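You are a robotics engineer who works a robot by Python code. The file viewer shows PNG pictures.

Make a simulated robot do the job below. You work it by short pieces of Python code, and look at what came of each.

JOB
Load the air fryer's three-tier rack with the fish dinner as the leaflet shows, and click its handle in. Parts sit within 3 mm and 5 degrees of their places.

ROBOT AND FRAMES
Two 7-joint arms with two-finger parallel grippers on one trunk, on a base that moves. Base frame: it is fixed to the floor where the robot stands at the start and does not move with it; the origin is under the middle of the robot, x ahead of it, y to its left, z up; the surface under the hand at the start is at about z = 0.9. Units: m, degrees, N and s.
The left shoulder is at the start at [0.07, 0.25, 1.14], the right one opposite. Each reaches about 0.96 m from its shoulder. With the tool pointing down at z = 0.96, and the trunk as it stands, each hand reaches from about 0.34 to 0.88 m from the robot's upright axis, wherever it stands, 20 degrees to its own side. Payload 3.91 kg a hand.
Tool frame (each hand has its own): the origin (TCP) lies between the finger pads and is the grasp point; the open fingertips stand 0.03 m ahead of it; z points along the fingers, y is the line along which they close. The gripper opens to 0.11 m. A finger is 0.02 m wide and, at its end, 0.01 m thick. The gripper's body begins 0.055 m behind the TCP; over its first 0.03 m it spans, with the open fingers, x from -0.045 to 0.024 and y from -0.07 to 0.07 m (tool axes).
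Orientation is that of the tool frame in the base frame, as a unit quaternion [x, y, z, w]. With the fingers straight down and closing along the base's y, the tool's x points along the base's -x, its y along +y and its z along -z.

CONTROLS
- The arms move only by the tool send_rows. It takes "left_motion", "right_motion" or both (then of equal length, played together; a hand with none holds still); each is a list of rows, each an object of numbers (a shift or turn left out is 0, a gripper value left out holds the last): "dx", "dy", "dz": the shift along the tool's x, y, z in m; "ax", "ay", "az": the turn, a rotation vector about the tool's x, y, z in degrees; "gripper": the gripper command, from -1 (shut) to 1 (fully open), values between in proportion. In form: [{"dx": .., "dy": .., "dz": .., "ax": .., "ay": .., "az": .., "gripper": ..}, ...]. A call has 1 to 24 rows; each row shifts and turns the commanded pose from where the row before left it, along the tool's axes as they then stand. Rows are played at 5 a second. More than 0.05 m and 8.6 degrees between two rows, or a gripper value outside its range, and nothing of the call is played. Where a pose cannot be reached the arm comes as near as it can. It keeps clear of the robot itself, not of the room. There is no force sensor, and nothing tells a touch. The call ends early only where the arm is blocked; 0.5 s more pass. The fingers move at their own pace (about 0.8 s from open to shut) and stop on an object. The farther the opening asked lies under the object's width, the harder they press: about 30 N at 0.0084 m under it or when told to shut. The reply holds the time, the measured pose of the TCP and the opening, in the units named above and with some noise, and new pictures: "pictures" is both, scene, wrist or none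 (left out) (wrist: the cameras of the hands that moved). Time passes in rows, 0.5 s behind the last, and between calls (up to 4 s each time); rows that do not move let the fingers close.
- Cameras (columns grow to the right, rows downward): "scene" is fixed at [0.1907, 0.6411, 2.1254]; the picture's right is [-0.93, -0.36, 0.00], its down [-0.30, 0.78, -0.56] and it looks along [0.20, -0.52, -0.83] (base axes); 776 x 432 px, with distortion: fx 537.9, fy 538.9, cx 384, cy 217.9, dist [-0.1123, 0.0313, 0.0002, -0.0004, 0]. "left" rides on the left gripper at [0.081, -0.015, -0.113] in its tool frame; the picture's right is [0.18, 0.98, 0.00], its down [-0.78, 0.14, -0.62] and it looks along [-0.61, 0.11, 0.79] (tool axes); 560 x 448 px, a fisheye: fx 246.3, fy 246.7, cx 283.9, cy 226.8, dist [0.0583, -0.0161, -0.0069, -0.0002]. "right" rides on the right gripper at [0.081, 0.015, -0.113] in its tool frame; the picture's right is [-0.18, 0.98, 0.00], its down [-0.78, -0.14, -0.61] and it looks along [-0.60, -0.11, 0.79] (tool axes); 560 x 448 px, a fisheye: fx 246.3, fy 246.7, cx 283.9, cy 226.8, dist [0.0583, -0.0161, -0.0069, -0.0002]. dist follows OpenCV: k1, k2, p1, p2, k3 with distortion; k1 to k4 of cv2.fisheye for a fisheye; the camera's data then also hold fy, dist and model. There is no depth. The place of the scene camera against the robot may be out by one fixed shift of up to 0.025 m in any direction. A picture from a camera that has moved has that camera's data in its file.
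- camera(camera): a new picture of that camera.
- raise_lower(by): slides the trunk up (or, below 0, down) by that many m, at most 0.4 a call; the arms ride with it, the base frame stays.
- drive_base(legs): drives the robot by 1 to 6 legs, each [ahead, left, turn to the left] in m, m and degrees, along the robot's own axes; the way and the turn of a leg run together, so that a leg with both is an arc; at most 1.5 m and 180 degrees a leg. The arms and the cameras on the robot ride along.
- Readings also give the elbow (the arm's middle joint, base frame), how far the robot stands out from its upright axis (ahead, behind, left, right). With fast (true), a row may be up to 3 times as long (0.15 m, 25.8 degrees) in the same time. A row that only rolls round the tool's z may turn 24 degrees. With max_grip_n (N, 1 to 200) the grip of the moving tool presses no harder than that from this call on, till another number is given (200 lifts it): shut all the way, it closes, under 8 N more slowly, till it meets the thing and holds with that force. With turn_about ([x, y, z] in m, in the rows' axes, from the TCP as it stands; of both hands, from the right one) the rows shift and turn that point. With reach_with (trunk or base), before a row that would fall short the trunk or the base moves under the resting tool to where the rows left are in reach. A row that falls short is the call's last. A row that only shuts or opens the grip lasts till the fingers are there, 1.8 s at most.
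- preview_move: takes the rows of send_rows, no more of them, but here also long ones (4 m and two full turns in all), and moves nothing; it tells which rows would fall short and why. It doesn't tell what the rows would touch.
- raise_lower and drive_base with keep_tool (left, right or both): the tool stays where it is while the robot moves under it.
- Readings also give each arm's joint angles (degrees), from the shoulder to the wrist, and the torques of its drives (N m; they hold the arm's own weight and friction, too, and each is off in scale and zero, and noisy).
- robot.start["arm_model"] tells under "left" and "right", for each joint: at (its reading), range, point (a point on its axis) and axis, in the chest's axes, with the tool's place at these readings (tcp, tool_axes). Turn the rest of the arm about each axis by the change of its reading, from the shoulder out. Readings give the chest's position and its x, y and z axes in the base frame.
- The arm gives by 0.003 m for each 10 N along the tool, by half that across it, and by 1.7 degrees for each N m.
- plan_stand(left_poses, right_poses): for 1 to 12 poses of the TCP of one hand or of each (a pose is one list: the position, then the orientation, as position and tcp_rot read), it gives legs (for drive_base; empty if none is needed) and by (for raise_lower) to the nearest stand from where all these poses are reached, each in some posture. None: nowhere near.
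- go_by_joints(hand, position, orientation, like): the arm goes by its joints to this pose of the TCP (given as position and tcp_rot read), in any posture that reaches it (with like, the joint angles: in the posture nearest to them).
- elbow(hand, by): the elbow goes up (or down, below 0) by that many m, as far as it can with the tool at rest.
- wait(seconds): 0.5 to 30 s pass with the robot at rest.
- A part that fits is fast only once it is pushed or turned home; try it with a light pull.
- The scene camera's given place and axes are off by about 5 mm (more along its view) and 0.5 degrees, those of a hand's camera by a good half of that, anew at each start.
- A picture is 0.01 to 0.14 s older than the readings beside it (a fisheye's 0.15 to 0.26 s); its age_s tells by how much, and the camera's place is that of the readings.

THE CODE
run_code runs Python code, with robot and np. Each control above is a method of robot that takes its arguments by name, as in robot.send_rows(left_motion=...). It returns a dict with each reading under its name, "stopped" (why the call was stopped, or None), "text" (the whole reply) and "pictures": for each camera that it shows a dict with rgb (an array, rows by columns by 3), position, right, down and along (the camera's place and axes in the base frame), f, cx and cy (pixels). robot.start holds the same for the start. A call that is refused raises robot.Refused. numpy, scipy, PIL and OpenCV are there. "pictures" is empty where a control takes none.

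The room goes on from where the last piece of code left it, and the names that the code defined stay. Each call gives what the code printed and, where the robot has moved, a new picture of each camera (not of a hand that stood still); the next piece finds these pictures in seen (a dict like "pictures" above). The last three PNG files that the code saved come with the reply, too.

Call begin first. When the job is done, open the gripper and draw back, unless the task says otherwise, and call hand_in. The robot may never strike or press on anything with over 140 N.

Request:
begin()

```text
The code runs in /workdir/runs/start0.
time_s: 0.0
left_position: [0.5217, 0.1982, 1.1667]
left_tcp_rot: [0.0, 1.0, 0.0, -0.001]
left_gripper_width: 0.1101
left_joint angles: [99.0, 41.4, -67.5, 105.1, 105.0, -115.2, 68.4]
left_joint torques: [21.88, 1.53, 7.9, -1.17, -0.15, -0.12, 0.15]
left_elbow: [0.3758, 0.4993, 1.1987]
right_position: [0.4905, -0.2605, 1.1593]
right_tcp_rot: [0.0, 1.0, 0.0, 0.0]
right_gripper_width: 0.1099
right_joint angles: [99.0, 52.0, -67.0, 111.8, -72.5, 115.2, -115.1]
right_joint torques: [19.08, -2.06, 8.95, -2.98, 0.0, 0.2, 0.01]
right_elbow: [0.3257, -0.5535, 1.1858]
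trunk travel left (down, up): [-0.575, 0.365]
robot x, y, heading: [-0.0045, 0.0015, 0.1]
stands out: [0.574, 0.29, 0.582, 0.635]
chest position: [0.0038, -0.0006, 1.1403]
chest axes: [[1.0, 0.0, -0.0038], [0.0, 1.0, 0.0003], [0.0038, -0.0003, 1.0]]
at 0 s; pictures: scene, right, left
```

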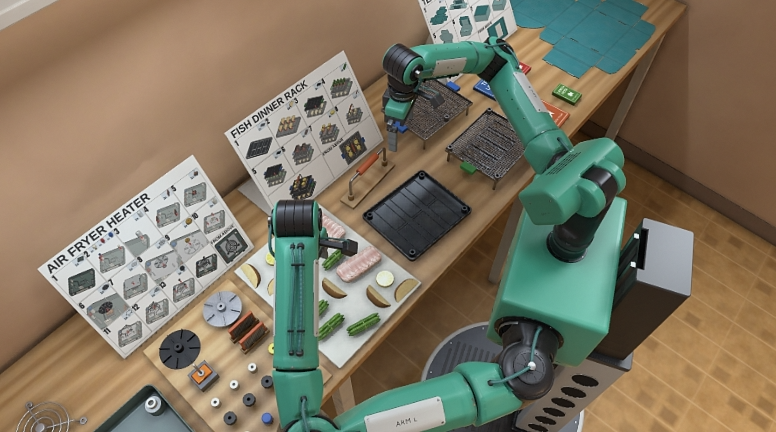

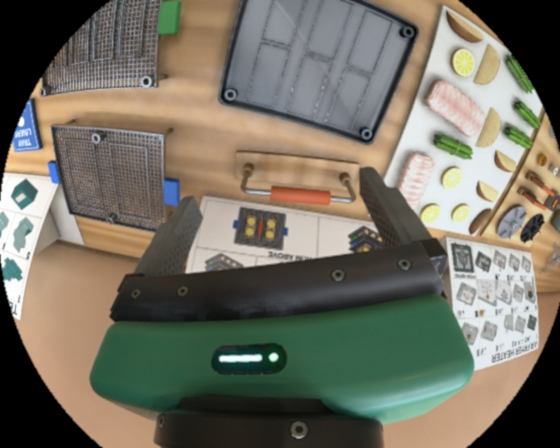

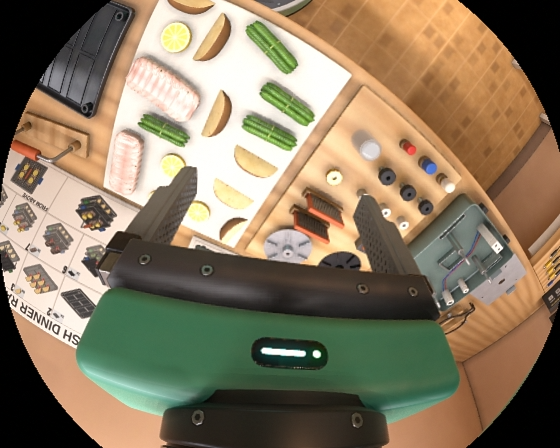

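```python
import cv2, json
from PIL import Image
s=robot.start
print(s.keys())
for k,v in s.items():
    if k not in ('pictures','text'): print(k, v)
for k,p in s['pictures'].items():
    print(k,{a:b for a,b in p.items() if a!='rgb'})
im=s['pictures']['scene']['rgb']
Image.fromarray(im[40:220,215:395]).resize((1080,1080),Image.LANCZOS).save('a.png')
Image.fromarray(im[60:380,220:560]).resize((1360,1280),Image.LANCZOS).save('b.png')
```

```text
dict_keys(['stopped', 'text', 'time_s', 'left_position', 'left_tcp_rot', 'left_gripper_width', 'left_joint angles', 'left_joint torques', 'left_elbow', 'right_position', 'right_tcp_rot', 'right_gripper_width', 'right_joint angles', 'right_joint torques', 'right_elbow', 'trunk travel left (down, up)', 'robot x, y, heading', 'stands out', 'chest position', 'chest axes', 'pictures', 'arm_model'])
stopped None
time_s 0.0
left_position [0.5217, 0.1982, 1.1667]
left_tcp_rot [0.0, 1.0, 0.0, -0.001]
left_gripper_width 0.1101
left_joint angles [99.0, 41.4, -67.5, 105.1, 105.0, -115.2, 68.4]
left_joint torques [21.88, 1.53, 7.9, -1.17, -0.15, -0.12, 0.15]
left_elbow [0.3758, 0.4993, 1.1987]
right_position [0.4905, -0.2605, 1.1593]
right_tcp_rot [0.0, 1.0, 0.0, 0.0]
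right_gripper_width 0.1099
right_joint angles [99.0, 52.0, -67.0, 111.8, -72.5, 115.2, -115.1]
right_joint torques [19.08, -2.06, 8.95, -2.98, 0.0, 0.2, 0.01]
right_elbow [0.3257, -0.5535, 1.1858]
trunk travel left (down, up) [-0.575, 0.365]
robot x, y, heading [-0.0045, 0.0015, 0.1]
stands out [0.574, 0.29, 0.582, 0.635]
chest position [0.0038, -0.0006, 1.1403]
chest axes [[1.0, 0.0, -0.0038], [0.0, 1.0, 0.0003], [0.0038, -0.0003, 1.0]]
arm_model {'left': {'at': [98.96, 41.43, -67.49, 105.09, 104.96, -115.21, 68.36], 'range': [[-66.0, 170.0], [-23.0, 147.0], [-147.0, 147.0], [2.0, 144.0], [-164.0, 164.0], [-115.0, 115.0], [-172.0, 172.0]], 'point': [[0.0657, 0.1747, 0.0005], [0.0657, 0.2503, 0.0005], [0.1545, 0.3297, 0.0148], [0.3726, 0.5011, 0.0578], [0.4289, 0.4107, 0.1133], [0.5122, 0.1992, 0.221], [0.5125, 0.1992, 0.166]], 'axis': [[0.0, -1.0, 0.0003], [-0.1595, 0.0003, 0.9872], [-0.7402, -0.6617, -0.1194], [0.3975, -0.2873, -0.8715], [-0.3309, 0.8409, -0.4282], [-0.9295, -0.3688, -0.006], [-0.0065, 0.0001, 1.0]], 'slides': [False, False, False, False, False, False, False], 'tcp': [0.5134, 0.1991, 0.031], 'tool_axes': [[-1.0, -0.0001, -0.0065], [-0.0001, 1.0, -0.0001], [0.0065, -0.0001, -1.0]]}, 'right': {'at': [98.96, 52.0, -67.04, 111.8, -72.52, 115.2, -115.14], 'range': [[-66.0, 170.0], [-23.0, 147.0], [-147.0, 147.0], [2.0, 144.0], [-164.0, 164.0], [-115.0, 115.0], [-172.0, 172.0]], 'point': [[0.0657, -0.1741, 0.0006], [0.0657, -0.2497, 0.0007], [0.1386, -0.3443, 0.0125], [0.3218, -0.5536, 0.05], [0.3832, -0.467, 0.1063], [0.4792, -0.2609, 0.214], [0.4796, -0.2609, 0.159]], 'axis': [[0.0, -1.0, 0.0003], [0.1594, -0.0003, -0.9872], [0.6077, -0.788, 0.0984], [-0.4502, -0.2399, 0.8601], [0.3817, 0.8191, 0.4282], [-0.9052, 0.425, -0.0061], [0.0067, -0.0001, -1.0]],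 'slides': [False, False, False, False, False, False, False], 'tcp': [0.4805, -0.2609, 0.024], 'tool_axes': [[-1.0, 0.0001, -0.0067], [0.0001, 1.0, -0.0001], [0.0067, -0.0001, -1.0]]}}
scene {'position': array([0.1907, 0.6411, 2.1254]), 'right': array([-0.9335, -0.3585,  0.    ]), 'down': array([-0.2978,  0.7755, -0.5567]), 'along': array([ 0.1996, -0.5197, -0.8307]), 'f': 537.9, 'cx': 384.0, 'cy': 217.9, 'fy': 538.9, 'dist': array([-0.1123,  0.0313,  0.0002, -0.0004,  0.    ]), 'model': 'radial', 'age_s': 0.053}
right {'position': array([ 0.4094, -0.2472,  1.2719]), 'right': array([ 1.773e-01,  9.842e-01, -1.000e-04]), 'down': array([ 0.7759, -0.1397,  0.6153]), 'along': array([ 0.6054, -0.1092, -0.7884]), 'f': 246.3, 'cx': 283.9, 'cy': 226.8, 'fy': 246.7, 'dist': array([ 0.0583, -0.0161, -0.0069, -0.0002]), 'model': 'fisheye', 'age_s': 0.166}
left {'position': array([0.4429, 0.1844, 1.2796]), 'right': array([-1.772e-01,  9.842e-01, -1.000e-04]), 'down': array([0.7756, 0.1396, 0.6155]), 'along': array([ 0.6058,  0.1089, -0.7881]), 'f': 246.3, 'cx': 283.9, 'cy': 226.8, 'fy': 246.7, 'dist': array([ 0.0583, -0.0161, -0.0069, -0.0002]), 'model': 'fisheye', 'age_s': 0.223}
at 0 s; pictures: a.png, b.png
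```

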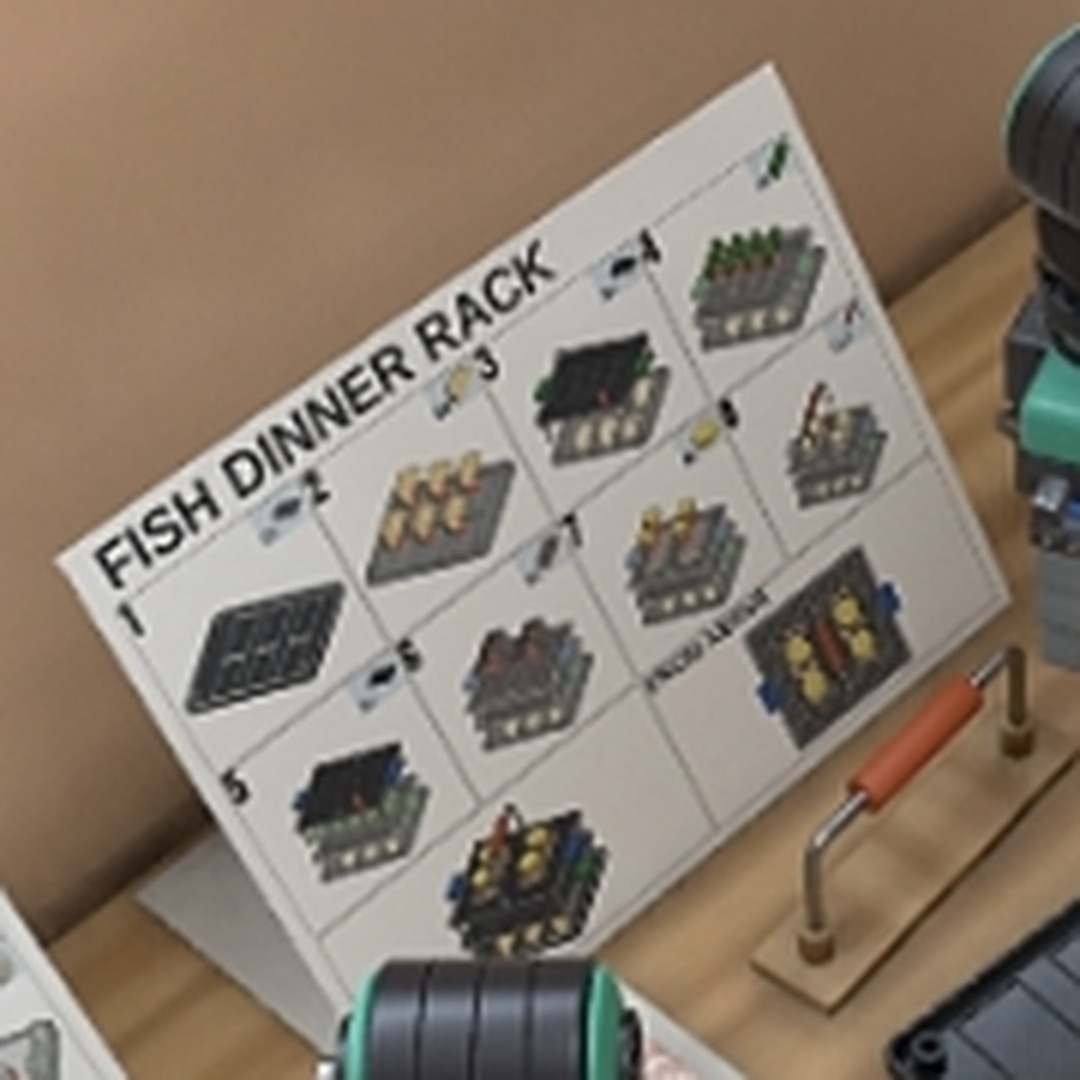

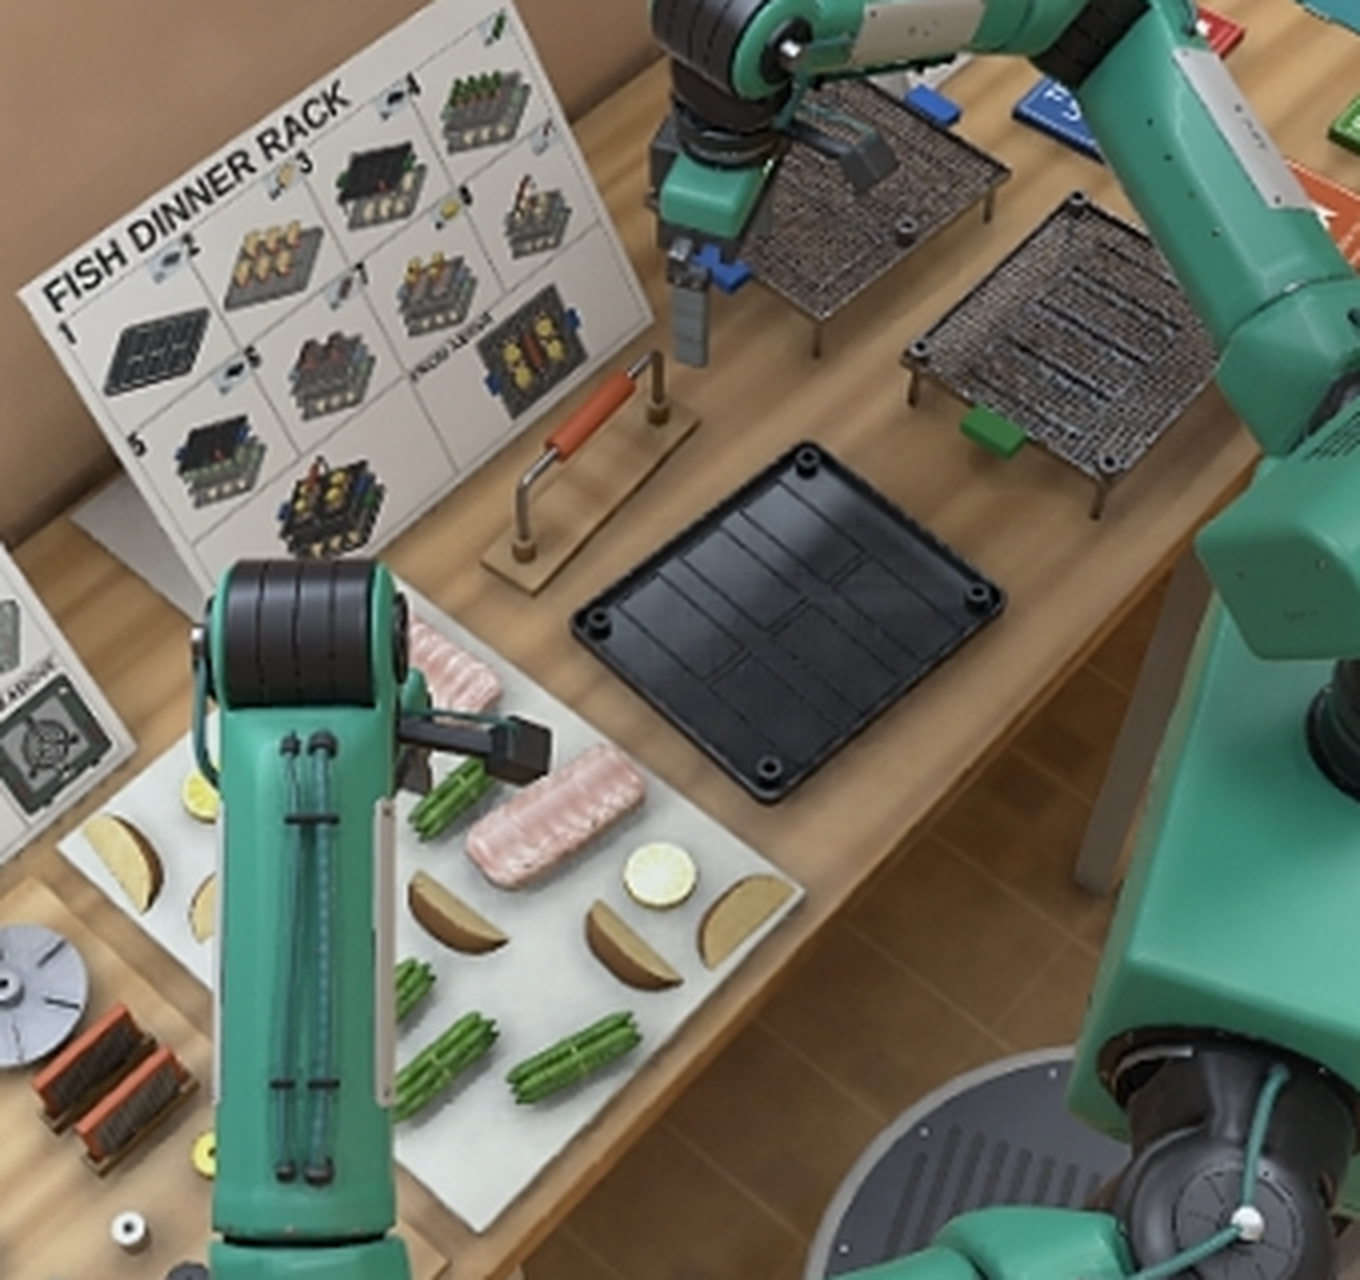

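```python
from scipy.spatial.transform import Rotation as Rot
def cam_R(p): return np.stack([p['right'],p['down'],p['along']],1)
def project(p,P):
    P=np.asarray(P,float); sh=P.shape[:-1]; P=P.reshape(-1,3)
    Q=(P-p['position'])@cam_R(p)
    d=p['dist']
    if p['model']=='fisheye':
        r=np.hypot(Q[:,0],Q[:,1])+1e-12; th=np.arctan2(r,Q[:,2])
        thd=th*(1+d[0]*th**2+d[1]*th**4+d[2]*th**6+d[3]*th**8)
        u=p['f']*thd*Q[:,0]/r+p['cx']; v=p['fy']*thd*Q[:,1]/r+p['cy']
        u[th>1.4]=-1000
    else:
        x=Q[:,0]/Q[:,2]; y=Q[:,1]/Q[:,2]; r2=x*x+y*y
        k=1+d[0]*r2+d[1]*r2**2+d[4]*r2**3
        xd=x*k+2*d[2]*x*y+d[3]*(r2+2*x*x); yd=y*k+d[2]*(r2+2*y*y)+2*d[3]*x*y
        u=p['f']*xd+p['cx']; v=p['fy']*yd+p['cy']
    return np.stack([u,v],-1).reshape(sh+(2,))
def ray(p,uv):
    uv=np.asarray(uv,float); sh=uv.shape[:-1]; uv=uv.reshape(-1,2)
    x=(uv[:,0]-p['cx'])/p['f']; y=(uv[:,1]-p['cy'])/p['fy']; d=p['dist']
    if p['model']=='fisheye':
        thd=np.hypot(x,y)+1e-12; th=thd.copy()
        for i in range(30): th=thd/(1+d[0]*th**2+d[1]*th**4+d[2]*th**6+d[3]*th**8)
        Q=np.stack([np.sin(th)*x/thd,np.sin(th)*y/thd,np.cos(th)],1)
    else:
        K=np.array([[p['f'],0,p['cx']],[0,p['fy'],p['cy']],[0,0,1]])
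        n=cv2.undistortPoints(uv.reshape(-1,1,2),K,np.array(d)).reshape(-1,2)
        Q=np.c_[n,np.ones(len(n))]; Q/=np.linalg.norm(Q,axis=1)[:,None]
    return (Q@cam_R(p).T).reshape(sh+(3,))
def onz(p,uv,z):
    r=ray(p,uv); t=(z-p['position'][2])/r[...,2]
    return p['position']+r*t[...,None]
def tri(obs):
    A=np.zeros((3,3));b=np.zeros(3)
    for p,uv in obs:
        r=ray(p,uv); M=np.eye(3)-np.outer(r,r); A+=M; b+=M@p['position']
    X=np.linalg.solve(A,b)
    return X,[np.round(project(p,X)-np.array(uv),1) for p,uv in obs]
def plane_img(p,O,U,V,w,h,interp=cv2.INTER_CUBIC):
    jj,ii=np.meshgrid(np.arange(w),np.arange(h))
    P=np.asarray(O)+jj[...,None]*np.asarray(U)+ii[...,None]*np.asarray(V)
    uv=project(p,P).astype(np.float32)
    return cv2.remap(p['rgb'],uv[...,0],uv[...,1],interp)
def ortho(p,z,x0,x1,y0,y1,res=0.0005,grid=0.05,name=None):
    # picture: up=+x, left=+y
    w=int(round((y1-y0)/res));h=int(round((x1-x0)/res))
    im=plane_img(p,[x1,y1,z],[0,-res,0],[-res,0,0],w,h).copy()
    if grid:
        for x in np.arange(np.ceil(x0/grid-1e-6)*grid,x1+1e-9,grid):
            i=int(round((x1-x)/res)); cv2.putText(im,'%.3f'%x,(2,i-2),0,0.45,(0,255,255),1)
            for y in np.arange(np.ceil(y0/grid-1e-6)*grid,y1+1e-9,grid):
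                j=int(round((y1-y)/res)); cv2.drawMarker(im,(j,i),(0,255,255),cv2.MARKER_CROSS,7,1)
        for y in np.arange(np.ceil(y0/grid-1e-6)*grid,y1+1e-9,grid):
            j=int(round((y1-y)/res)); cv2.putText(im,'%.3f'%y,(j+2,12),0,0.45,(0,255,255),1)
    if name: Image.fromarray(im).save(name)
    return im
S0=robot.start['pictures']
ortho(S0['scene'],0.9,0.2,0.9,-0.7,0.5,0.001,name='a.png')
ortho(S0['right'],0.9,0.2,0.9,-0.7,0.5,0.001,name='b.png')
ortho(S0['left'],0.9,0.2,0.9,-0.7,0.5,0.001,name='c.png')
```

```text
at 0 s; pictures: a.png, b.png, c.png
```

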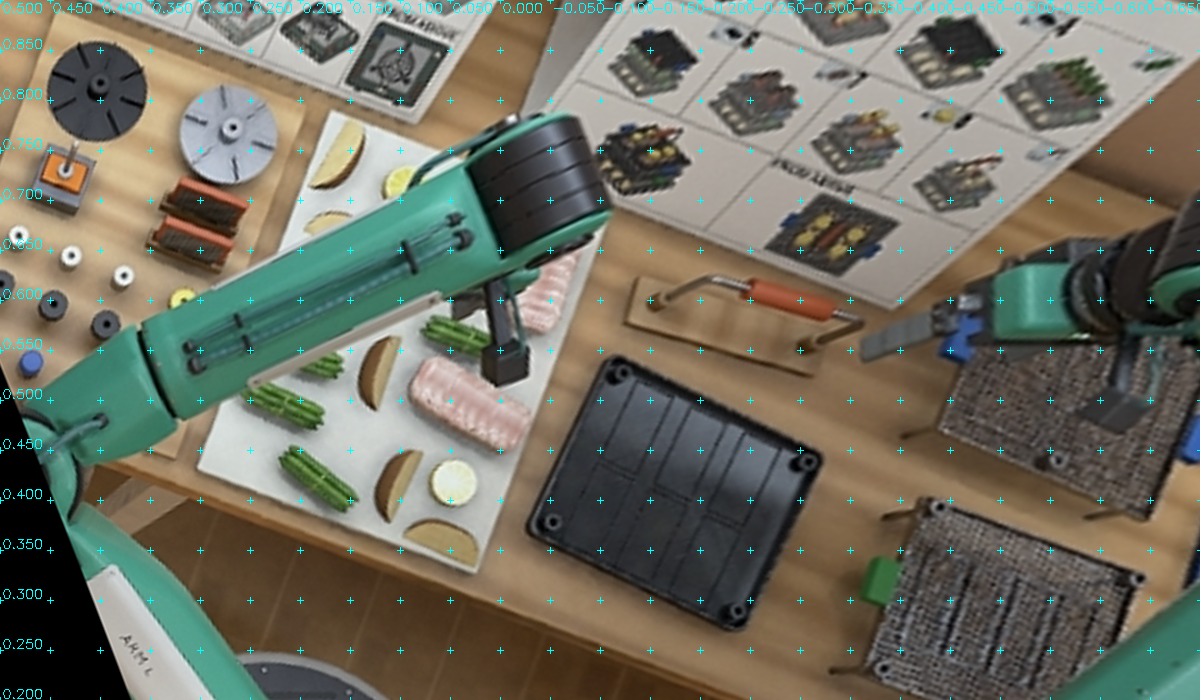

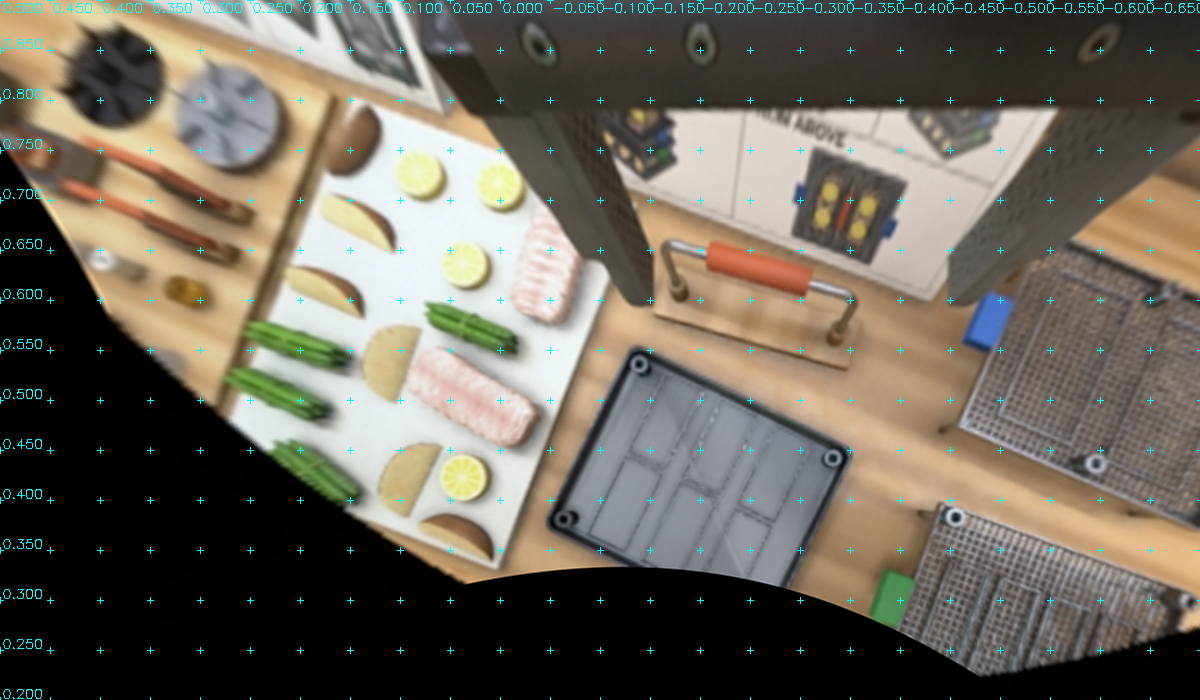

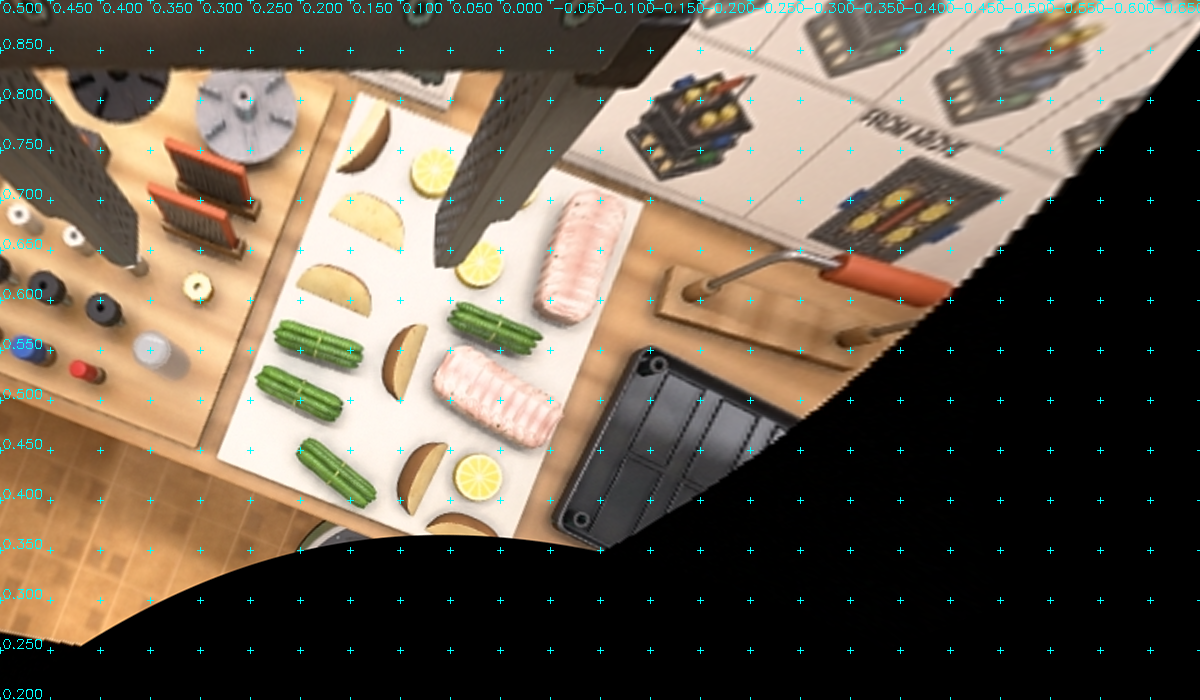

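```python
sc=dict(S0['scene']); 
# rough shift of scene camera
from scipy.optimize import least_squares
sc['position']=S0['scene']['position']+np.array([0.005,-0.021,0])
def px(x,y): return (215+x/6-0.42,40+y/6-0.42)
TL,TR,BR=px(57,558),px(772,63),px(1010,603)
b=onz(sc,BR,0.903); print(b)
yaw=np.radians(-21.5)
U=np.array([np.cos(yaw),np.sin(yaw),0]);V=np.array([-np.sin(yaw),np.cos(yaw),0]);Z=np.array([0,0,1.])
def f(x):
    h,t,w=x
    up=U*np.sin(t)+Z*np.cos(t)
    return np.r_[project(sc,b+h*up)-TR,project(sc,b+h*up+w*V)-TL]
r=least_squares(f,[0.3,0.4,0.4]);print(r.x,np.degrees(r.x[1]),r.fun)
h,t,w=r.x
LUP=U*np.sin(t)+Z*np.cos(t); LN=-U*np.cos(t)+Z*np.sin(t); LB=b; LW=w; LH=h
print('centre',b+h/2*LUP+w/2*V,LN)
```

```text
[ 0.59429001 -0.40857323  0.903     ]
[0.29754782 0.51945413 0.41399042] 29.762529355207043 [ 0.16829489  0.24984204 -0.15287889 -0.21853384]
centre [ 0.7388675  -0.24304821  1.03214919] [-0.80768645  0.31815615  0.49640635]
at 0 s; pictures: none, as the robot has not moved
```

```python
from scipy.spatial.transform import Slerp
last=robot.start
CMD={h:[np.array(last[h+'_position']),Rot.from_quat(last[h+'_tcp_rot'])] for h in ('left','right')}
def meas(h,r=None):
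    r=r or last
    return np.array(r[h+'_position']),Rot.from_quat(r[h+'_tcp_rot'])
def resync(h): CMD[h]=list(meas(h))
def mkrows(p0,R0,p1,R1,step=0.04,astep=8.0,n=None):
    d=np.linalg.norm(p1-p0); a=np.degrees((R0.inv()*R1).magnitude())
    if n is None: n=max(1,int(np.ceil(d/step-1e-9)),int(np.ceil(a/astep-1e-9)))
    rv=(R0.inv()*R1).as_rotvec()
    rows=[];pp,RR=p0,R0
    for i in range(1,n+1):
        p=p0+(p1-p0)*i/n; R=R0*Rot.from_rotvec(rv*i/n)
        dd=RR.inv().apply(p-pp); aa=np.degrees((RR.inv()*R).as_rotvec())
        rows.append(dict(dx=float(dd[0]),dy=float(dd[1]),dz=float(dd[2]),ax=float(aa[0]),ay=float(aa[1]),az=float(aa[2])))
        pp,RR=p,R
    return rows
def status(h):
    p,R=meas(h); 
    return '%s pos %s err(mm) %s rot err %s w %.4f J %s'%(h,np.round(p,4),np.round((p-CMD[h][0])*1000,1),np.round(np.degrees((R*CMD[h][1].inv()).as_rotvec()),1),last[h+'_gripper_width'],last[h+'_joint angles'])
class Stop(Exception): pass
def send(h,rows,**kw):
    global last
    for i in range(0,len(rows),24):
        last=robot.send_rows(**{h+'_motion':rows[i:i+24]},**kw)
        if last['stopped']:
            print('STOPPED',last['stopped']); print(last['text']); resync(h); raise Stop()
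    return last
def move(h,p=None,R=None,step=0.04,astep=8.0,g=None,quiet=False,**kw):
    p0,R0=CMD[h]
    p=p0.copy() if p is None else np.array(p,float); R=R0 if R is None else R
    rows=mkrows(p0,R0,p,R,step,astep)
    if g is not None: rows[0]['gripper']=float(g)
    send(h,rows,**kw); CMD[h]=[p,R]
    if not quiet: print(status(h))
def path(h,wps,g=None,quiet=False,**kw):
    p0,R0=CMD[h]; rows=[]
    for w in wps:
        p=np.array(w[0],float); R=w[1] if len(w)>1 and w[1] is not None else R0; st=w[2] if len(w)>2 else 0.04
        rows+=mkrows(p0,R0,p,R,st); p0,R0=p,R
    if g is not None: rows[0]['gripper']=float(g)
    send(h,rows,**kw); CMD[h]=[p0,R0]
    if not quiet: print(status(h))
def prev(h,wps):
    p0,R0=CMD[h]; rows=[]
    for p,R in wps:
        p=np.array(p,float); rows+=mkrows(p0,R0,p,R,n=1); p0,R0=p,R
    r=robot.preview_move(**{h+'_motion':rows}); print(r['text']); return r
def W2G(w): return float(np.clip(w/0.11*2-1,-1,1))
def grip(h,w,n=None):
    kw={} if n is None else dict(max_grip_n=n)
    send(h,[dict(gripper=W2G(w))],**kw); print(h,'width',last[h+'_gripper_width'])
def Rdown(yaw_deg,tilt=0):
    # yaw 0: closing along base y, camera on the robot's side; tilt>0: fingers lean ahead
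    return Rot.from_euler('z',yaw_deg,degrees=True)*Rot.from_euler('y',180-tilt,degrees=True)
CAMOFF={'left':np.array([0.081,-0.015,-0.113]),'right':np.array([0.081,0.015,-0.113])}
PICS={}
def snap(h,name=None):
    global last
    r=robot.camera(camera=h); p=r['pictures'][h]
    if h!='scene':
        p['tcp']=np.array(r.get(h+'_position',last[h+'_position'])); p['rot']=Rot.from_quat(r.get(h+'_tcp_rot',last[h+'_tcp_rot']))
    if name: PICS[name]=p
    return p
def leaf_pose(h,v,up,dist,tilt):
    R=Rdown(-21.5,tilt)
    tgt=LB+v*V+up*LUP
    look=R.apply([-np.sin(np.radians(12)),0,np.cos(np.radians(12))])
    cam=tgt-look*dist
    return cam-R.apply(CAMOFF[h]),R
p,R=leaf_pose('right',LW/2,0.18,0.24,50); print(p,(p-LB)@LN)
prev('right',[(p,R)])
```

```text
[ 0.67961253 -0.23582885  1.16134403] 0.11428946347080035
every row is in reach
at 0 s; pictures: scene
```

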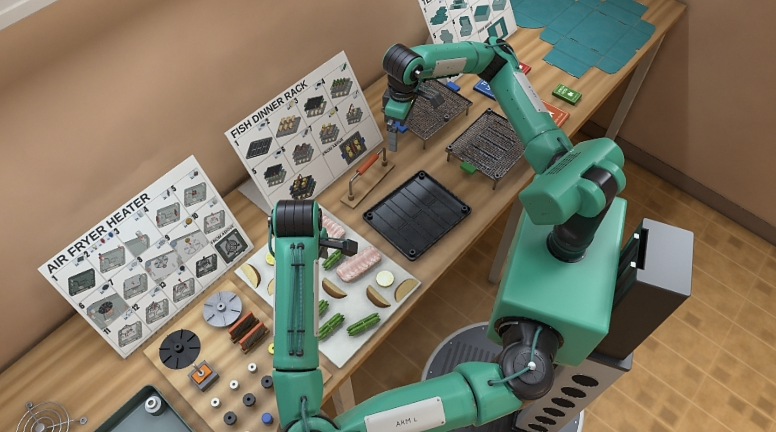

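```python
move('right',p,R)
pc=snap('right','leaf0')
def leaf_img(pc,v0,v1,u0,u1,res,name):
    im=plane_img(pc,LB+v1*V+u1*LUP,-V*res,-LUP*res,int((v1-v0)/res),int((u1-u0)/res))
    Image.fromarray(im).save(name); return im
leaf_img(pc,-0.02,LW+0.02,-0.02,LH+0.02,0.00035,'a.png');
print(last['text'])
```

```text
right pos [ 0.6766 -0.2366  1.1627] err(mm) [-3.  -0.8  1.4] rot err [0.2 0.3 0.2] w 0.1099 J [106.5, 42.8, -88.4, 106.3, -124.5, 92.7, -98.9]
time_s: 2.6
left_position: [0.5215, 0.1983, 1.1667]
left_tcp_rot: [0.0, 1.0, 0.0, -0.001]
left_gripper_width: 0.1101
left_joint angles: [99.2, 41.3, -67.4, 104.9, 105.2, -115.4, 68.4]
left_joint torques: [21.86, 1.84, 7.95, -1.29, -0.15, -0.1, 0.14]
left_elbow: [0.375, 0.4998, 1.1948]
right_position: [0.6766, -0.2366, 1.1627]
right_tcp_rot: [0.168, 0.892, -0.077, 0.413]
right_gripper_width: 0.1099
right_joint angles: [106.5, 42.8, -88.4, 106.3, -124.5, 92.7, -98.9]
right_joint torques: [22.26, -3.06, 10.52, -2.2, -0.81, 0.05, 0.07]
right_elbow: [0.3649, -0.5052, 1.2241]
right joints allow a turn about the tool's z of: [300.0, -80.0]
trunk travel left (down, up): [-0.575, 0.365]
robot x, y, heading: [-0.0045, 0.0015, 0.1]
stands out: [0.727, 0.29, 0.582, 0.577]
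chest position: [0.0043, -0.0, 1.1378]
chest axes: [[1.0, 0.0, -0.004], [0.0, 1.0, 0.0001], [0.004, -0.0001, 1.0]]
at 3 s; pictures: scene, right, a.png
```

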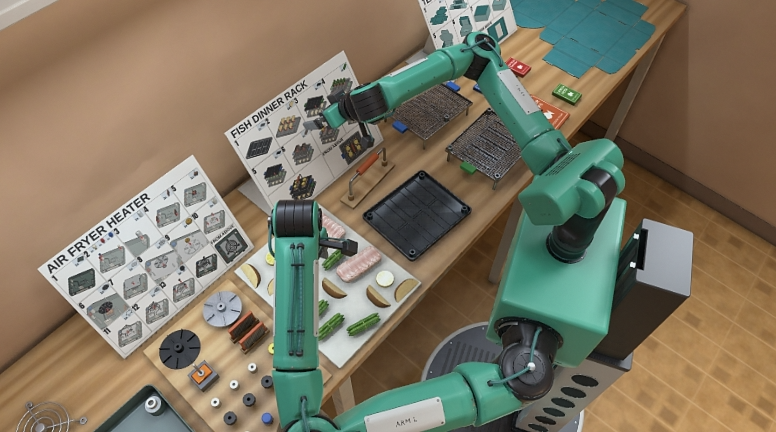

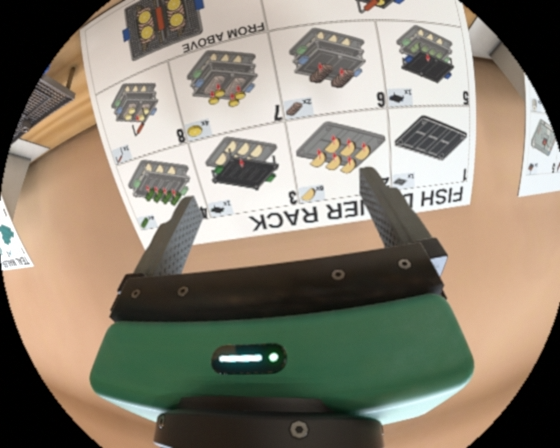

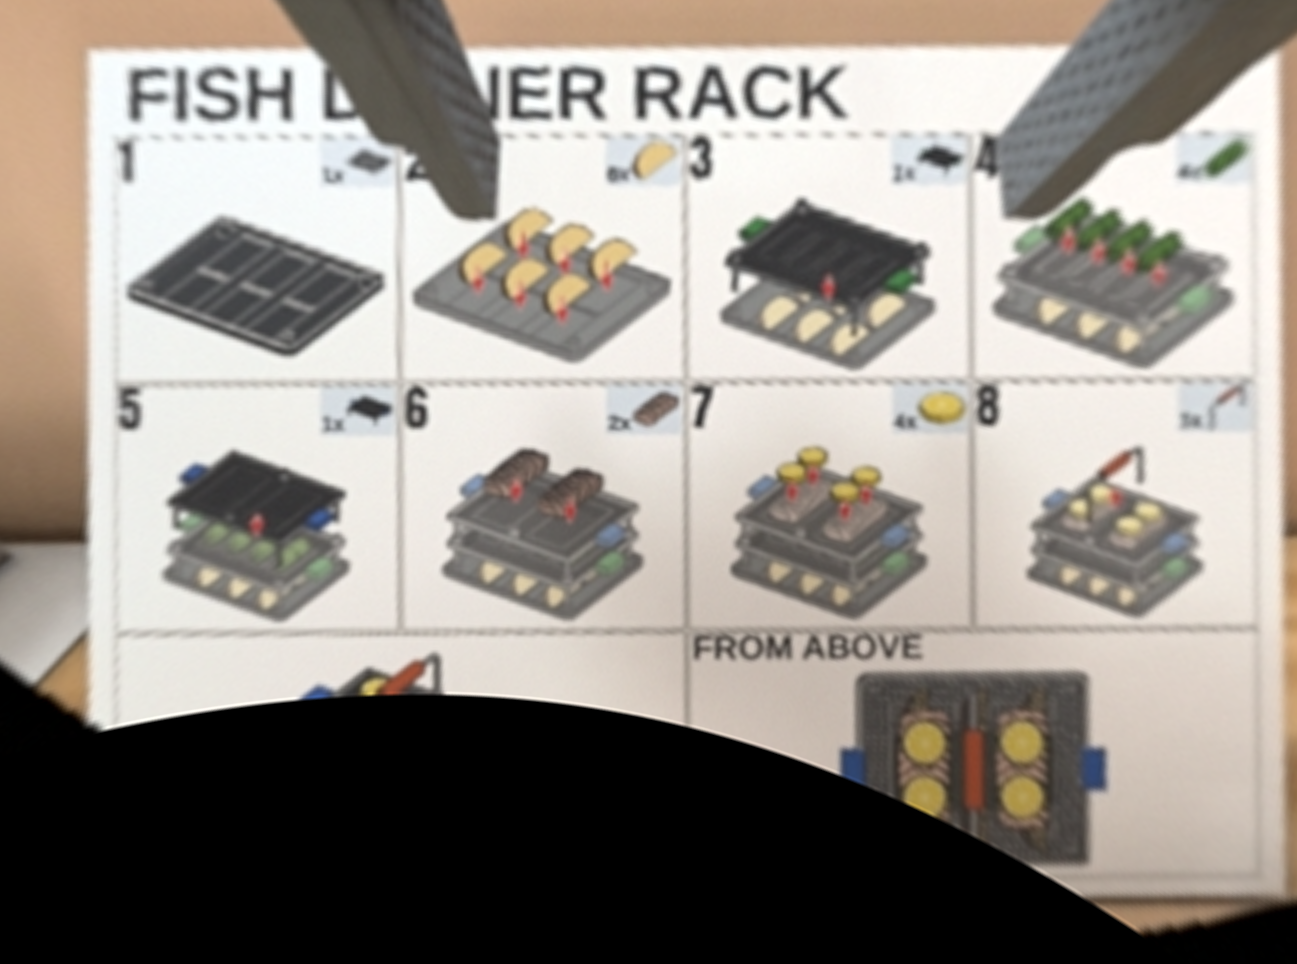

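```python
path('right',[([0.58,-0.25,1.19],Rdown(-21.5,30)),([0.42,-0.50,1.15],Rdown(-21.5,0))])
snap('right','tiers0')
p,R=leaf_pose('left',LW*0.70,0.19,0.20,55); print(p,(p-LB)@LN)
prev('left',[([0.55,0.0,1.2],Rdown(-21.5,30)),(p,R)])
```

```text
right pos [ 0.417  -0.4998  1.1497] err(mm) [-3.   0.2 -0.3] rot err [-0.1  0.  -0.1] w 0.1099 J [129.3, 84.8, -100.2, 111.4, -75.4, 115.4, -128.9]
[ 0.75181099 -0.14303475  1.14762056] 0.07868633858679862
every row is in reach
at 6 s; pictures: scene, right
```

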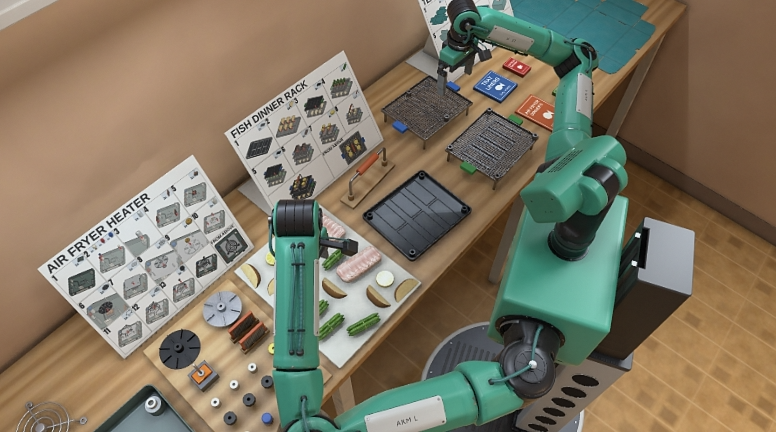

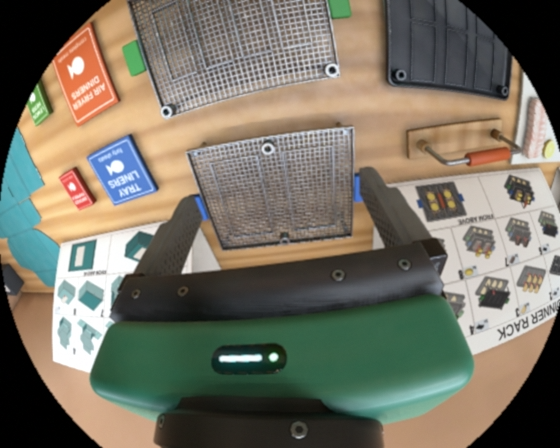

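```python
resync('right')
path('left',[([0.55,0.0,1.2],Rdown(-21.5,30)),(p,R)])
pc=snap('left','leaf1')
leaf_img(pc,LW*0.42,LW,0.07,LH-0.02,0.0002,'a.png');
```

```text
left pos [ 0.7523 -0.1447  1.1469] err(mm) [ 0.5 -1.7 -0.7] rot err [0.4 0.  0. ] w 0.1101 J [98.6, 3.6, -85.3, 73.9, 52.3, -63.0, 57.6]
at 10 s; pictures: scene, left, a.png
```

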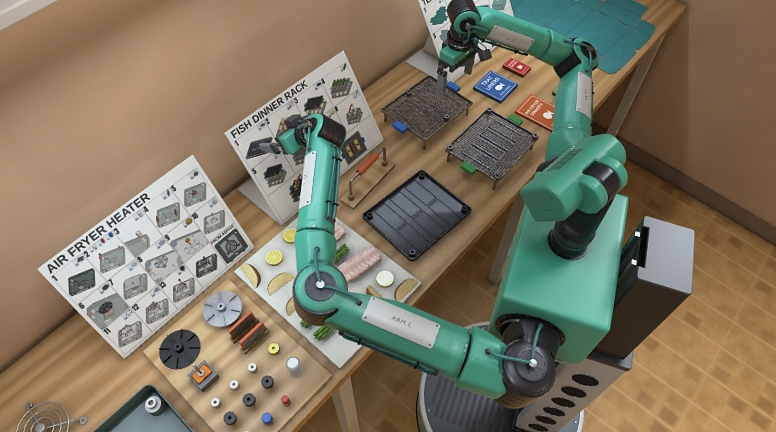

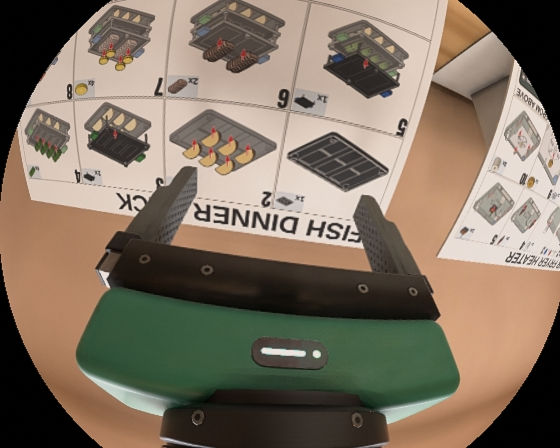

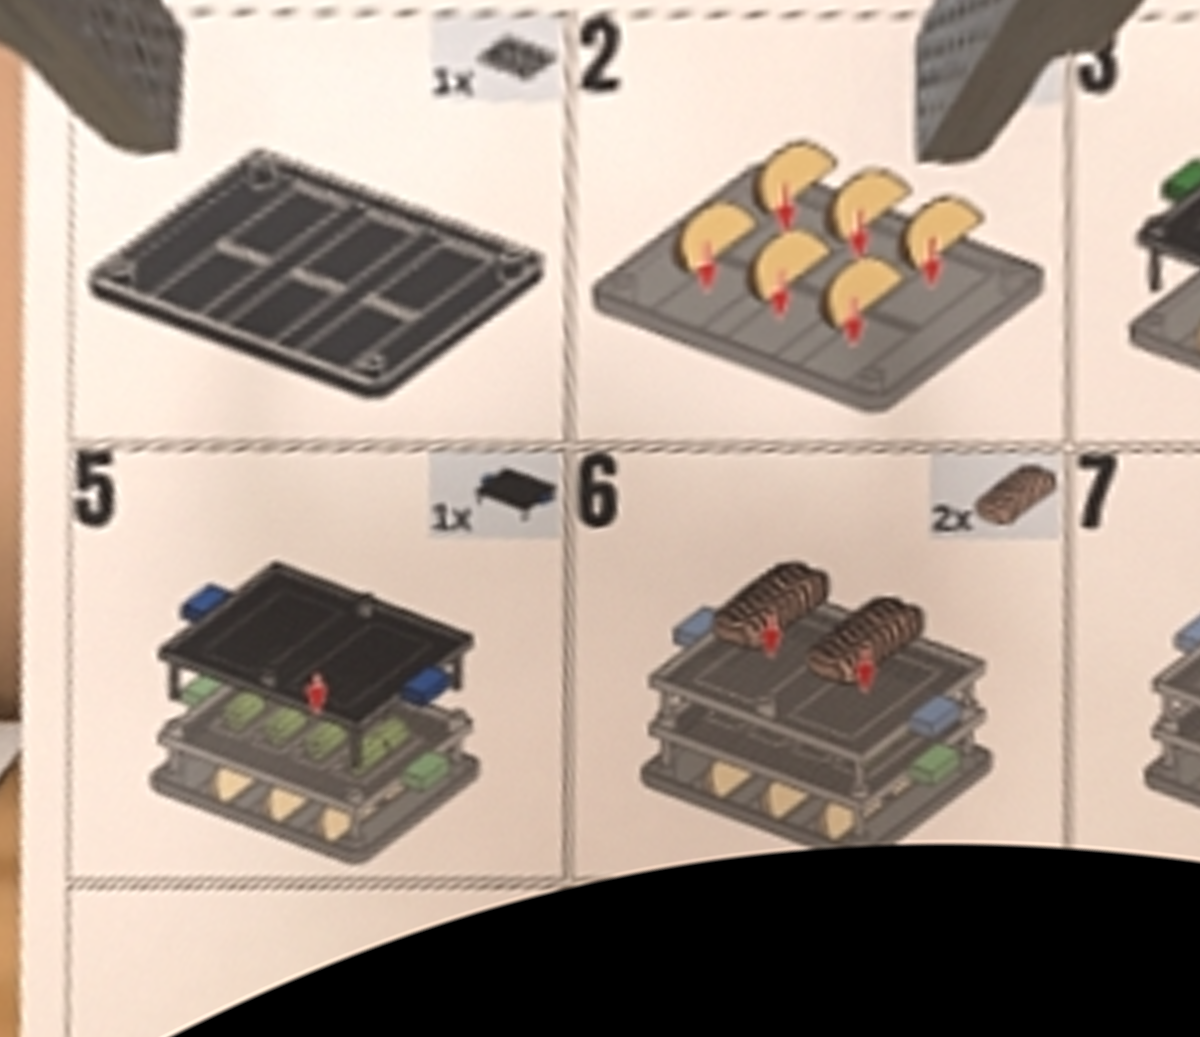

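```python
def stack_leaf(pcs,v0,v1,u0,u1,res,name,sharp=1.0):
    w,h=int((v1-v0)/res),int((u1-u0)/res)
    ims=[plane_img(pc,LB+v1*V+u1*LUP,-V*res,-LUP*res,w,h).astype(np.float32) for pc in pcs]
    ref=cv2.cvtColor(ims[0],cv2.COLOR_RGB2GRAY); acc=[ims[0]]
    for im in ims[1:]:
        M=np.eye(2,3,dtype=np.float32)
        try:
            _,M=cv2.findTransformECC(ref,cv2.cvtColor(im,cv2.COLOR_RGB2GRAY),M,cv2.MOTION_AFFINE,(3,60,1e-5),None,5)
            acc.append(cv2.warpAffine(im,M,(w,h),flags=cv2.INTER_CUBIC+cv2.WARP_INVERSE_MAP,borderMode=cv2.BORDER_REPLICATE))
        except Exception as e: print('ecc fail')
    m=np.mean(acc,0); m=m+sharp*(m-cv2.GaussianBlur(m,(0,0),0.0007/res))
    m=np.clip(m*235/np.percentile(m,90,axis=(0,1)),0,255).astype(np.uint8)
    Image.fromarray(m).save(name)
def jitter_snaps(h,p,R,n=5,a=0.0015):
    out=[]
    for i in range(n):
        d=R.apply([a*np.cos(2.4*i),a*np.sin(2.4*i),0])*(i>0)
        move(h,p+d,R,quiet=True); out.append(snap(h))
    return out
p,R=leaf_pose('left',LW*0.625,0.20,0.18,58); print((p-LB)@LN)
L2=jitter_snaps('left',p,R)
stack_leaf(L2,LW*0.49,LW*0.75,0.165,0.25,0.0001,'a.png')
p,R=leaf_pose('left',LW*0.27,0.20,0.18,58)
L3=jitter_snaps('left',p,R)
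stack_leaf(L3,LW*0.02,LW*0.52,0.165,0.25,0.00014,'b.png')
```

```text
0.061317226201788054
at 17 s; pictures: scene, left, a.png, b.png
```

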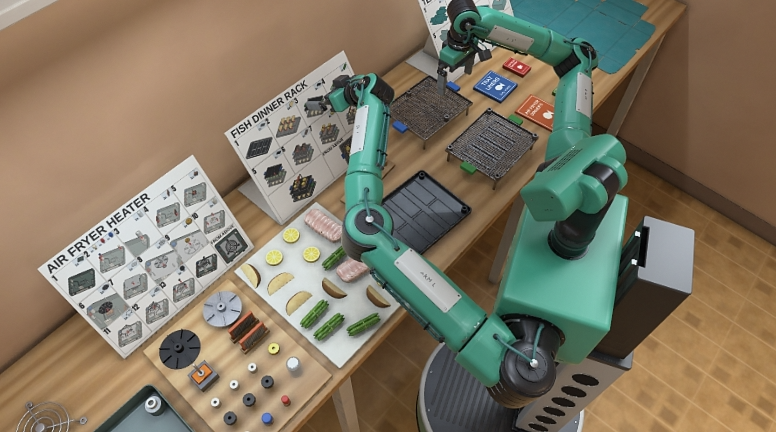

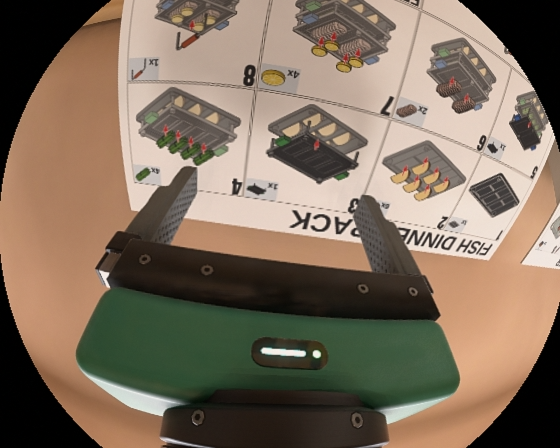

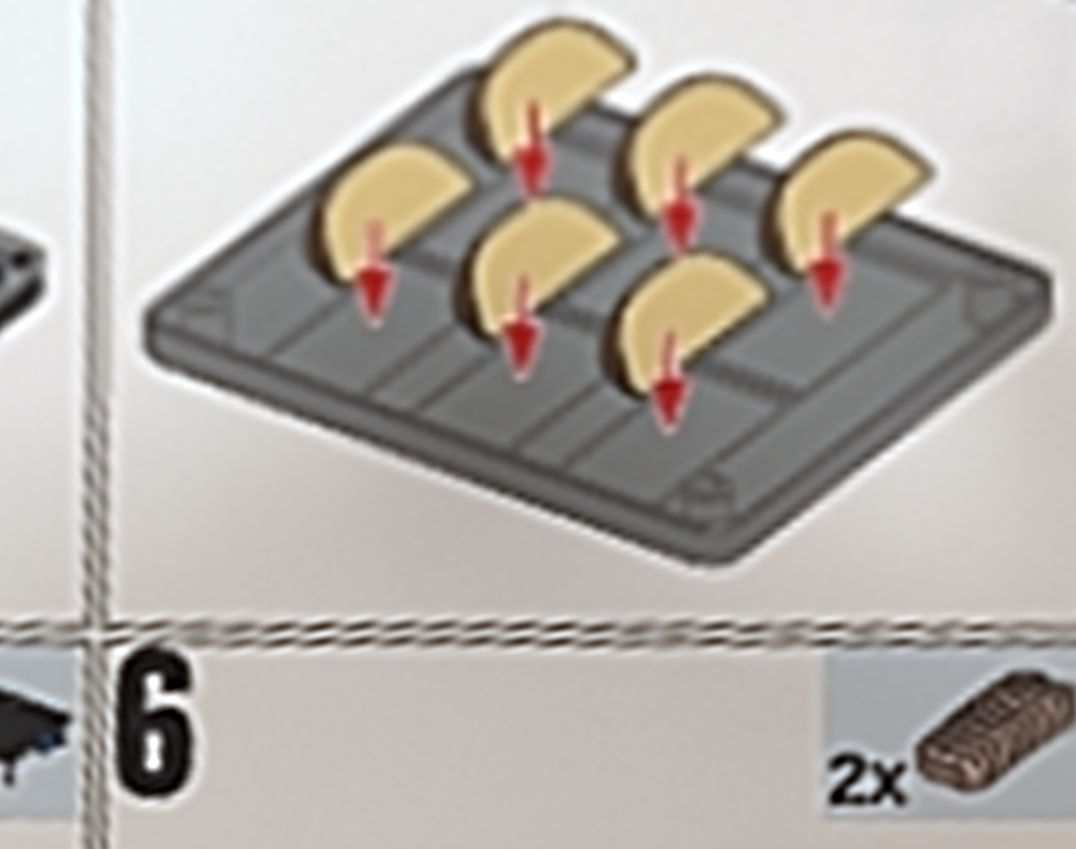

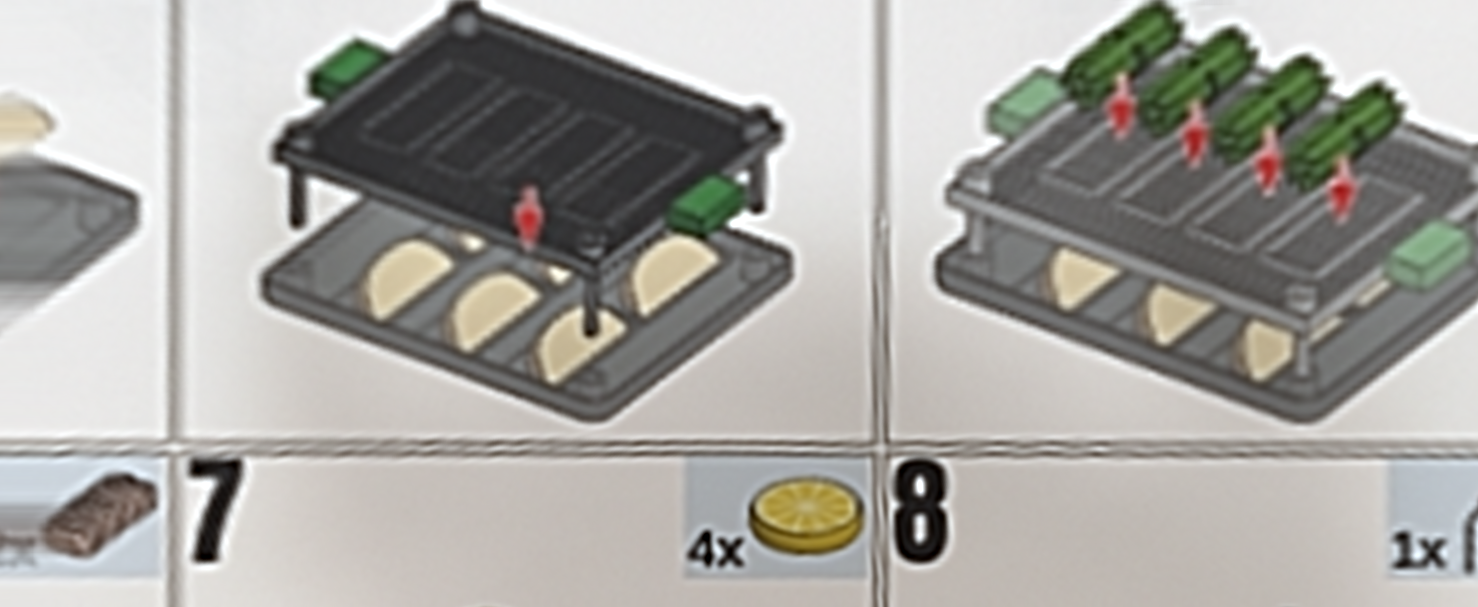

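```python
p,R=leaf_pose('left',LW*0.27,0.135,0.19,48); print((p-LB)@LN, p+R.apply(CAMOFF['left']))
L4=jitter_snaps('left',p,R)
stack_leaf(L4,LW*0.02,LW*0.50,0.085,0.175,0.00014,'a.png')
p,R=leaf_pose('left',LW*0.25,0.06,0.20,28); print((p-LB)@LN, p,p+R.apply(CAMOFF['left']))
L5=jitter_snaps('left',p,R)
stack_leaf(L5,LW*0.11,LW*0.41,0.0,0.10,0.0001,'b.png')
```

```text
0.06239693126260137 [ 0.54451297 -0.2688287   1.11519219]
0.04886517841590163 [ 0.66172049 -0.3077752   1.04654842] [ 0.54032175 -0.27607676  1.10829431]
at 24 s; pictures: scene, left, a.png, b.png
```

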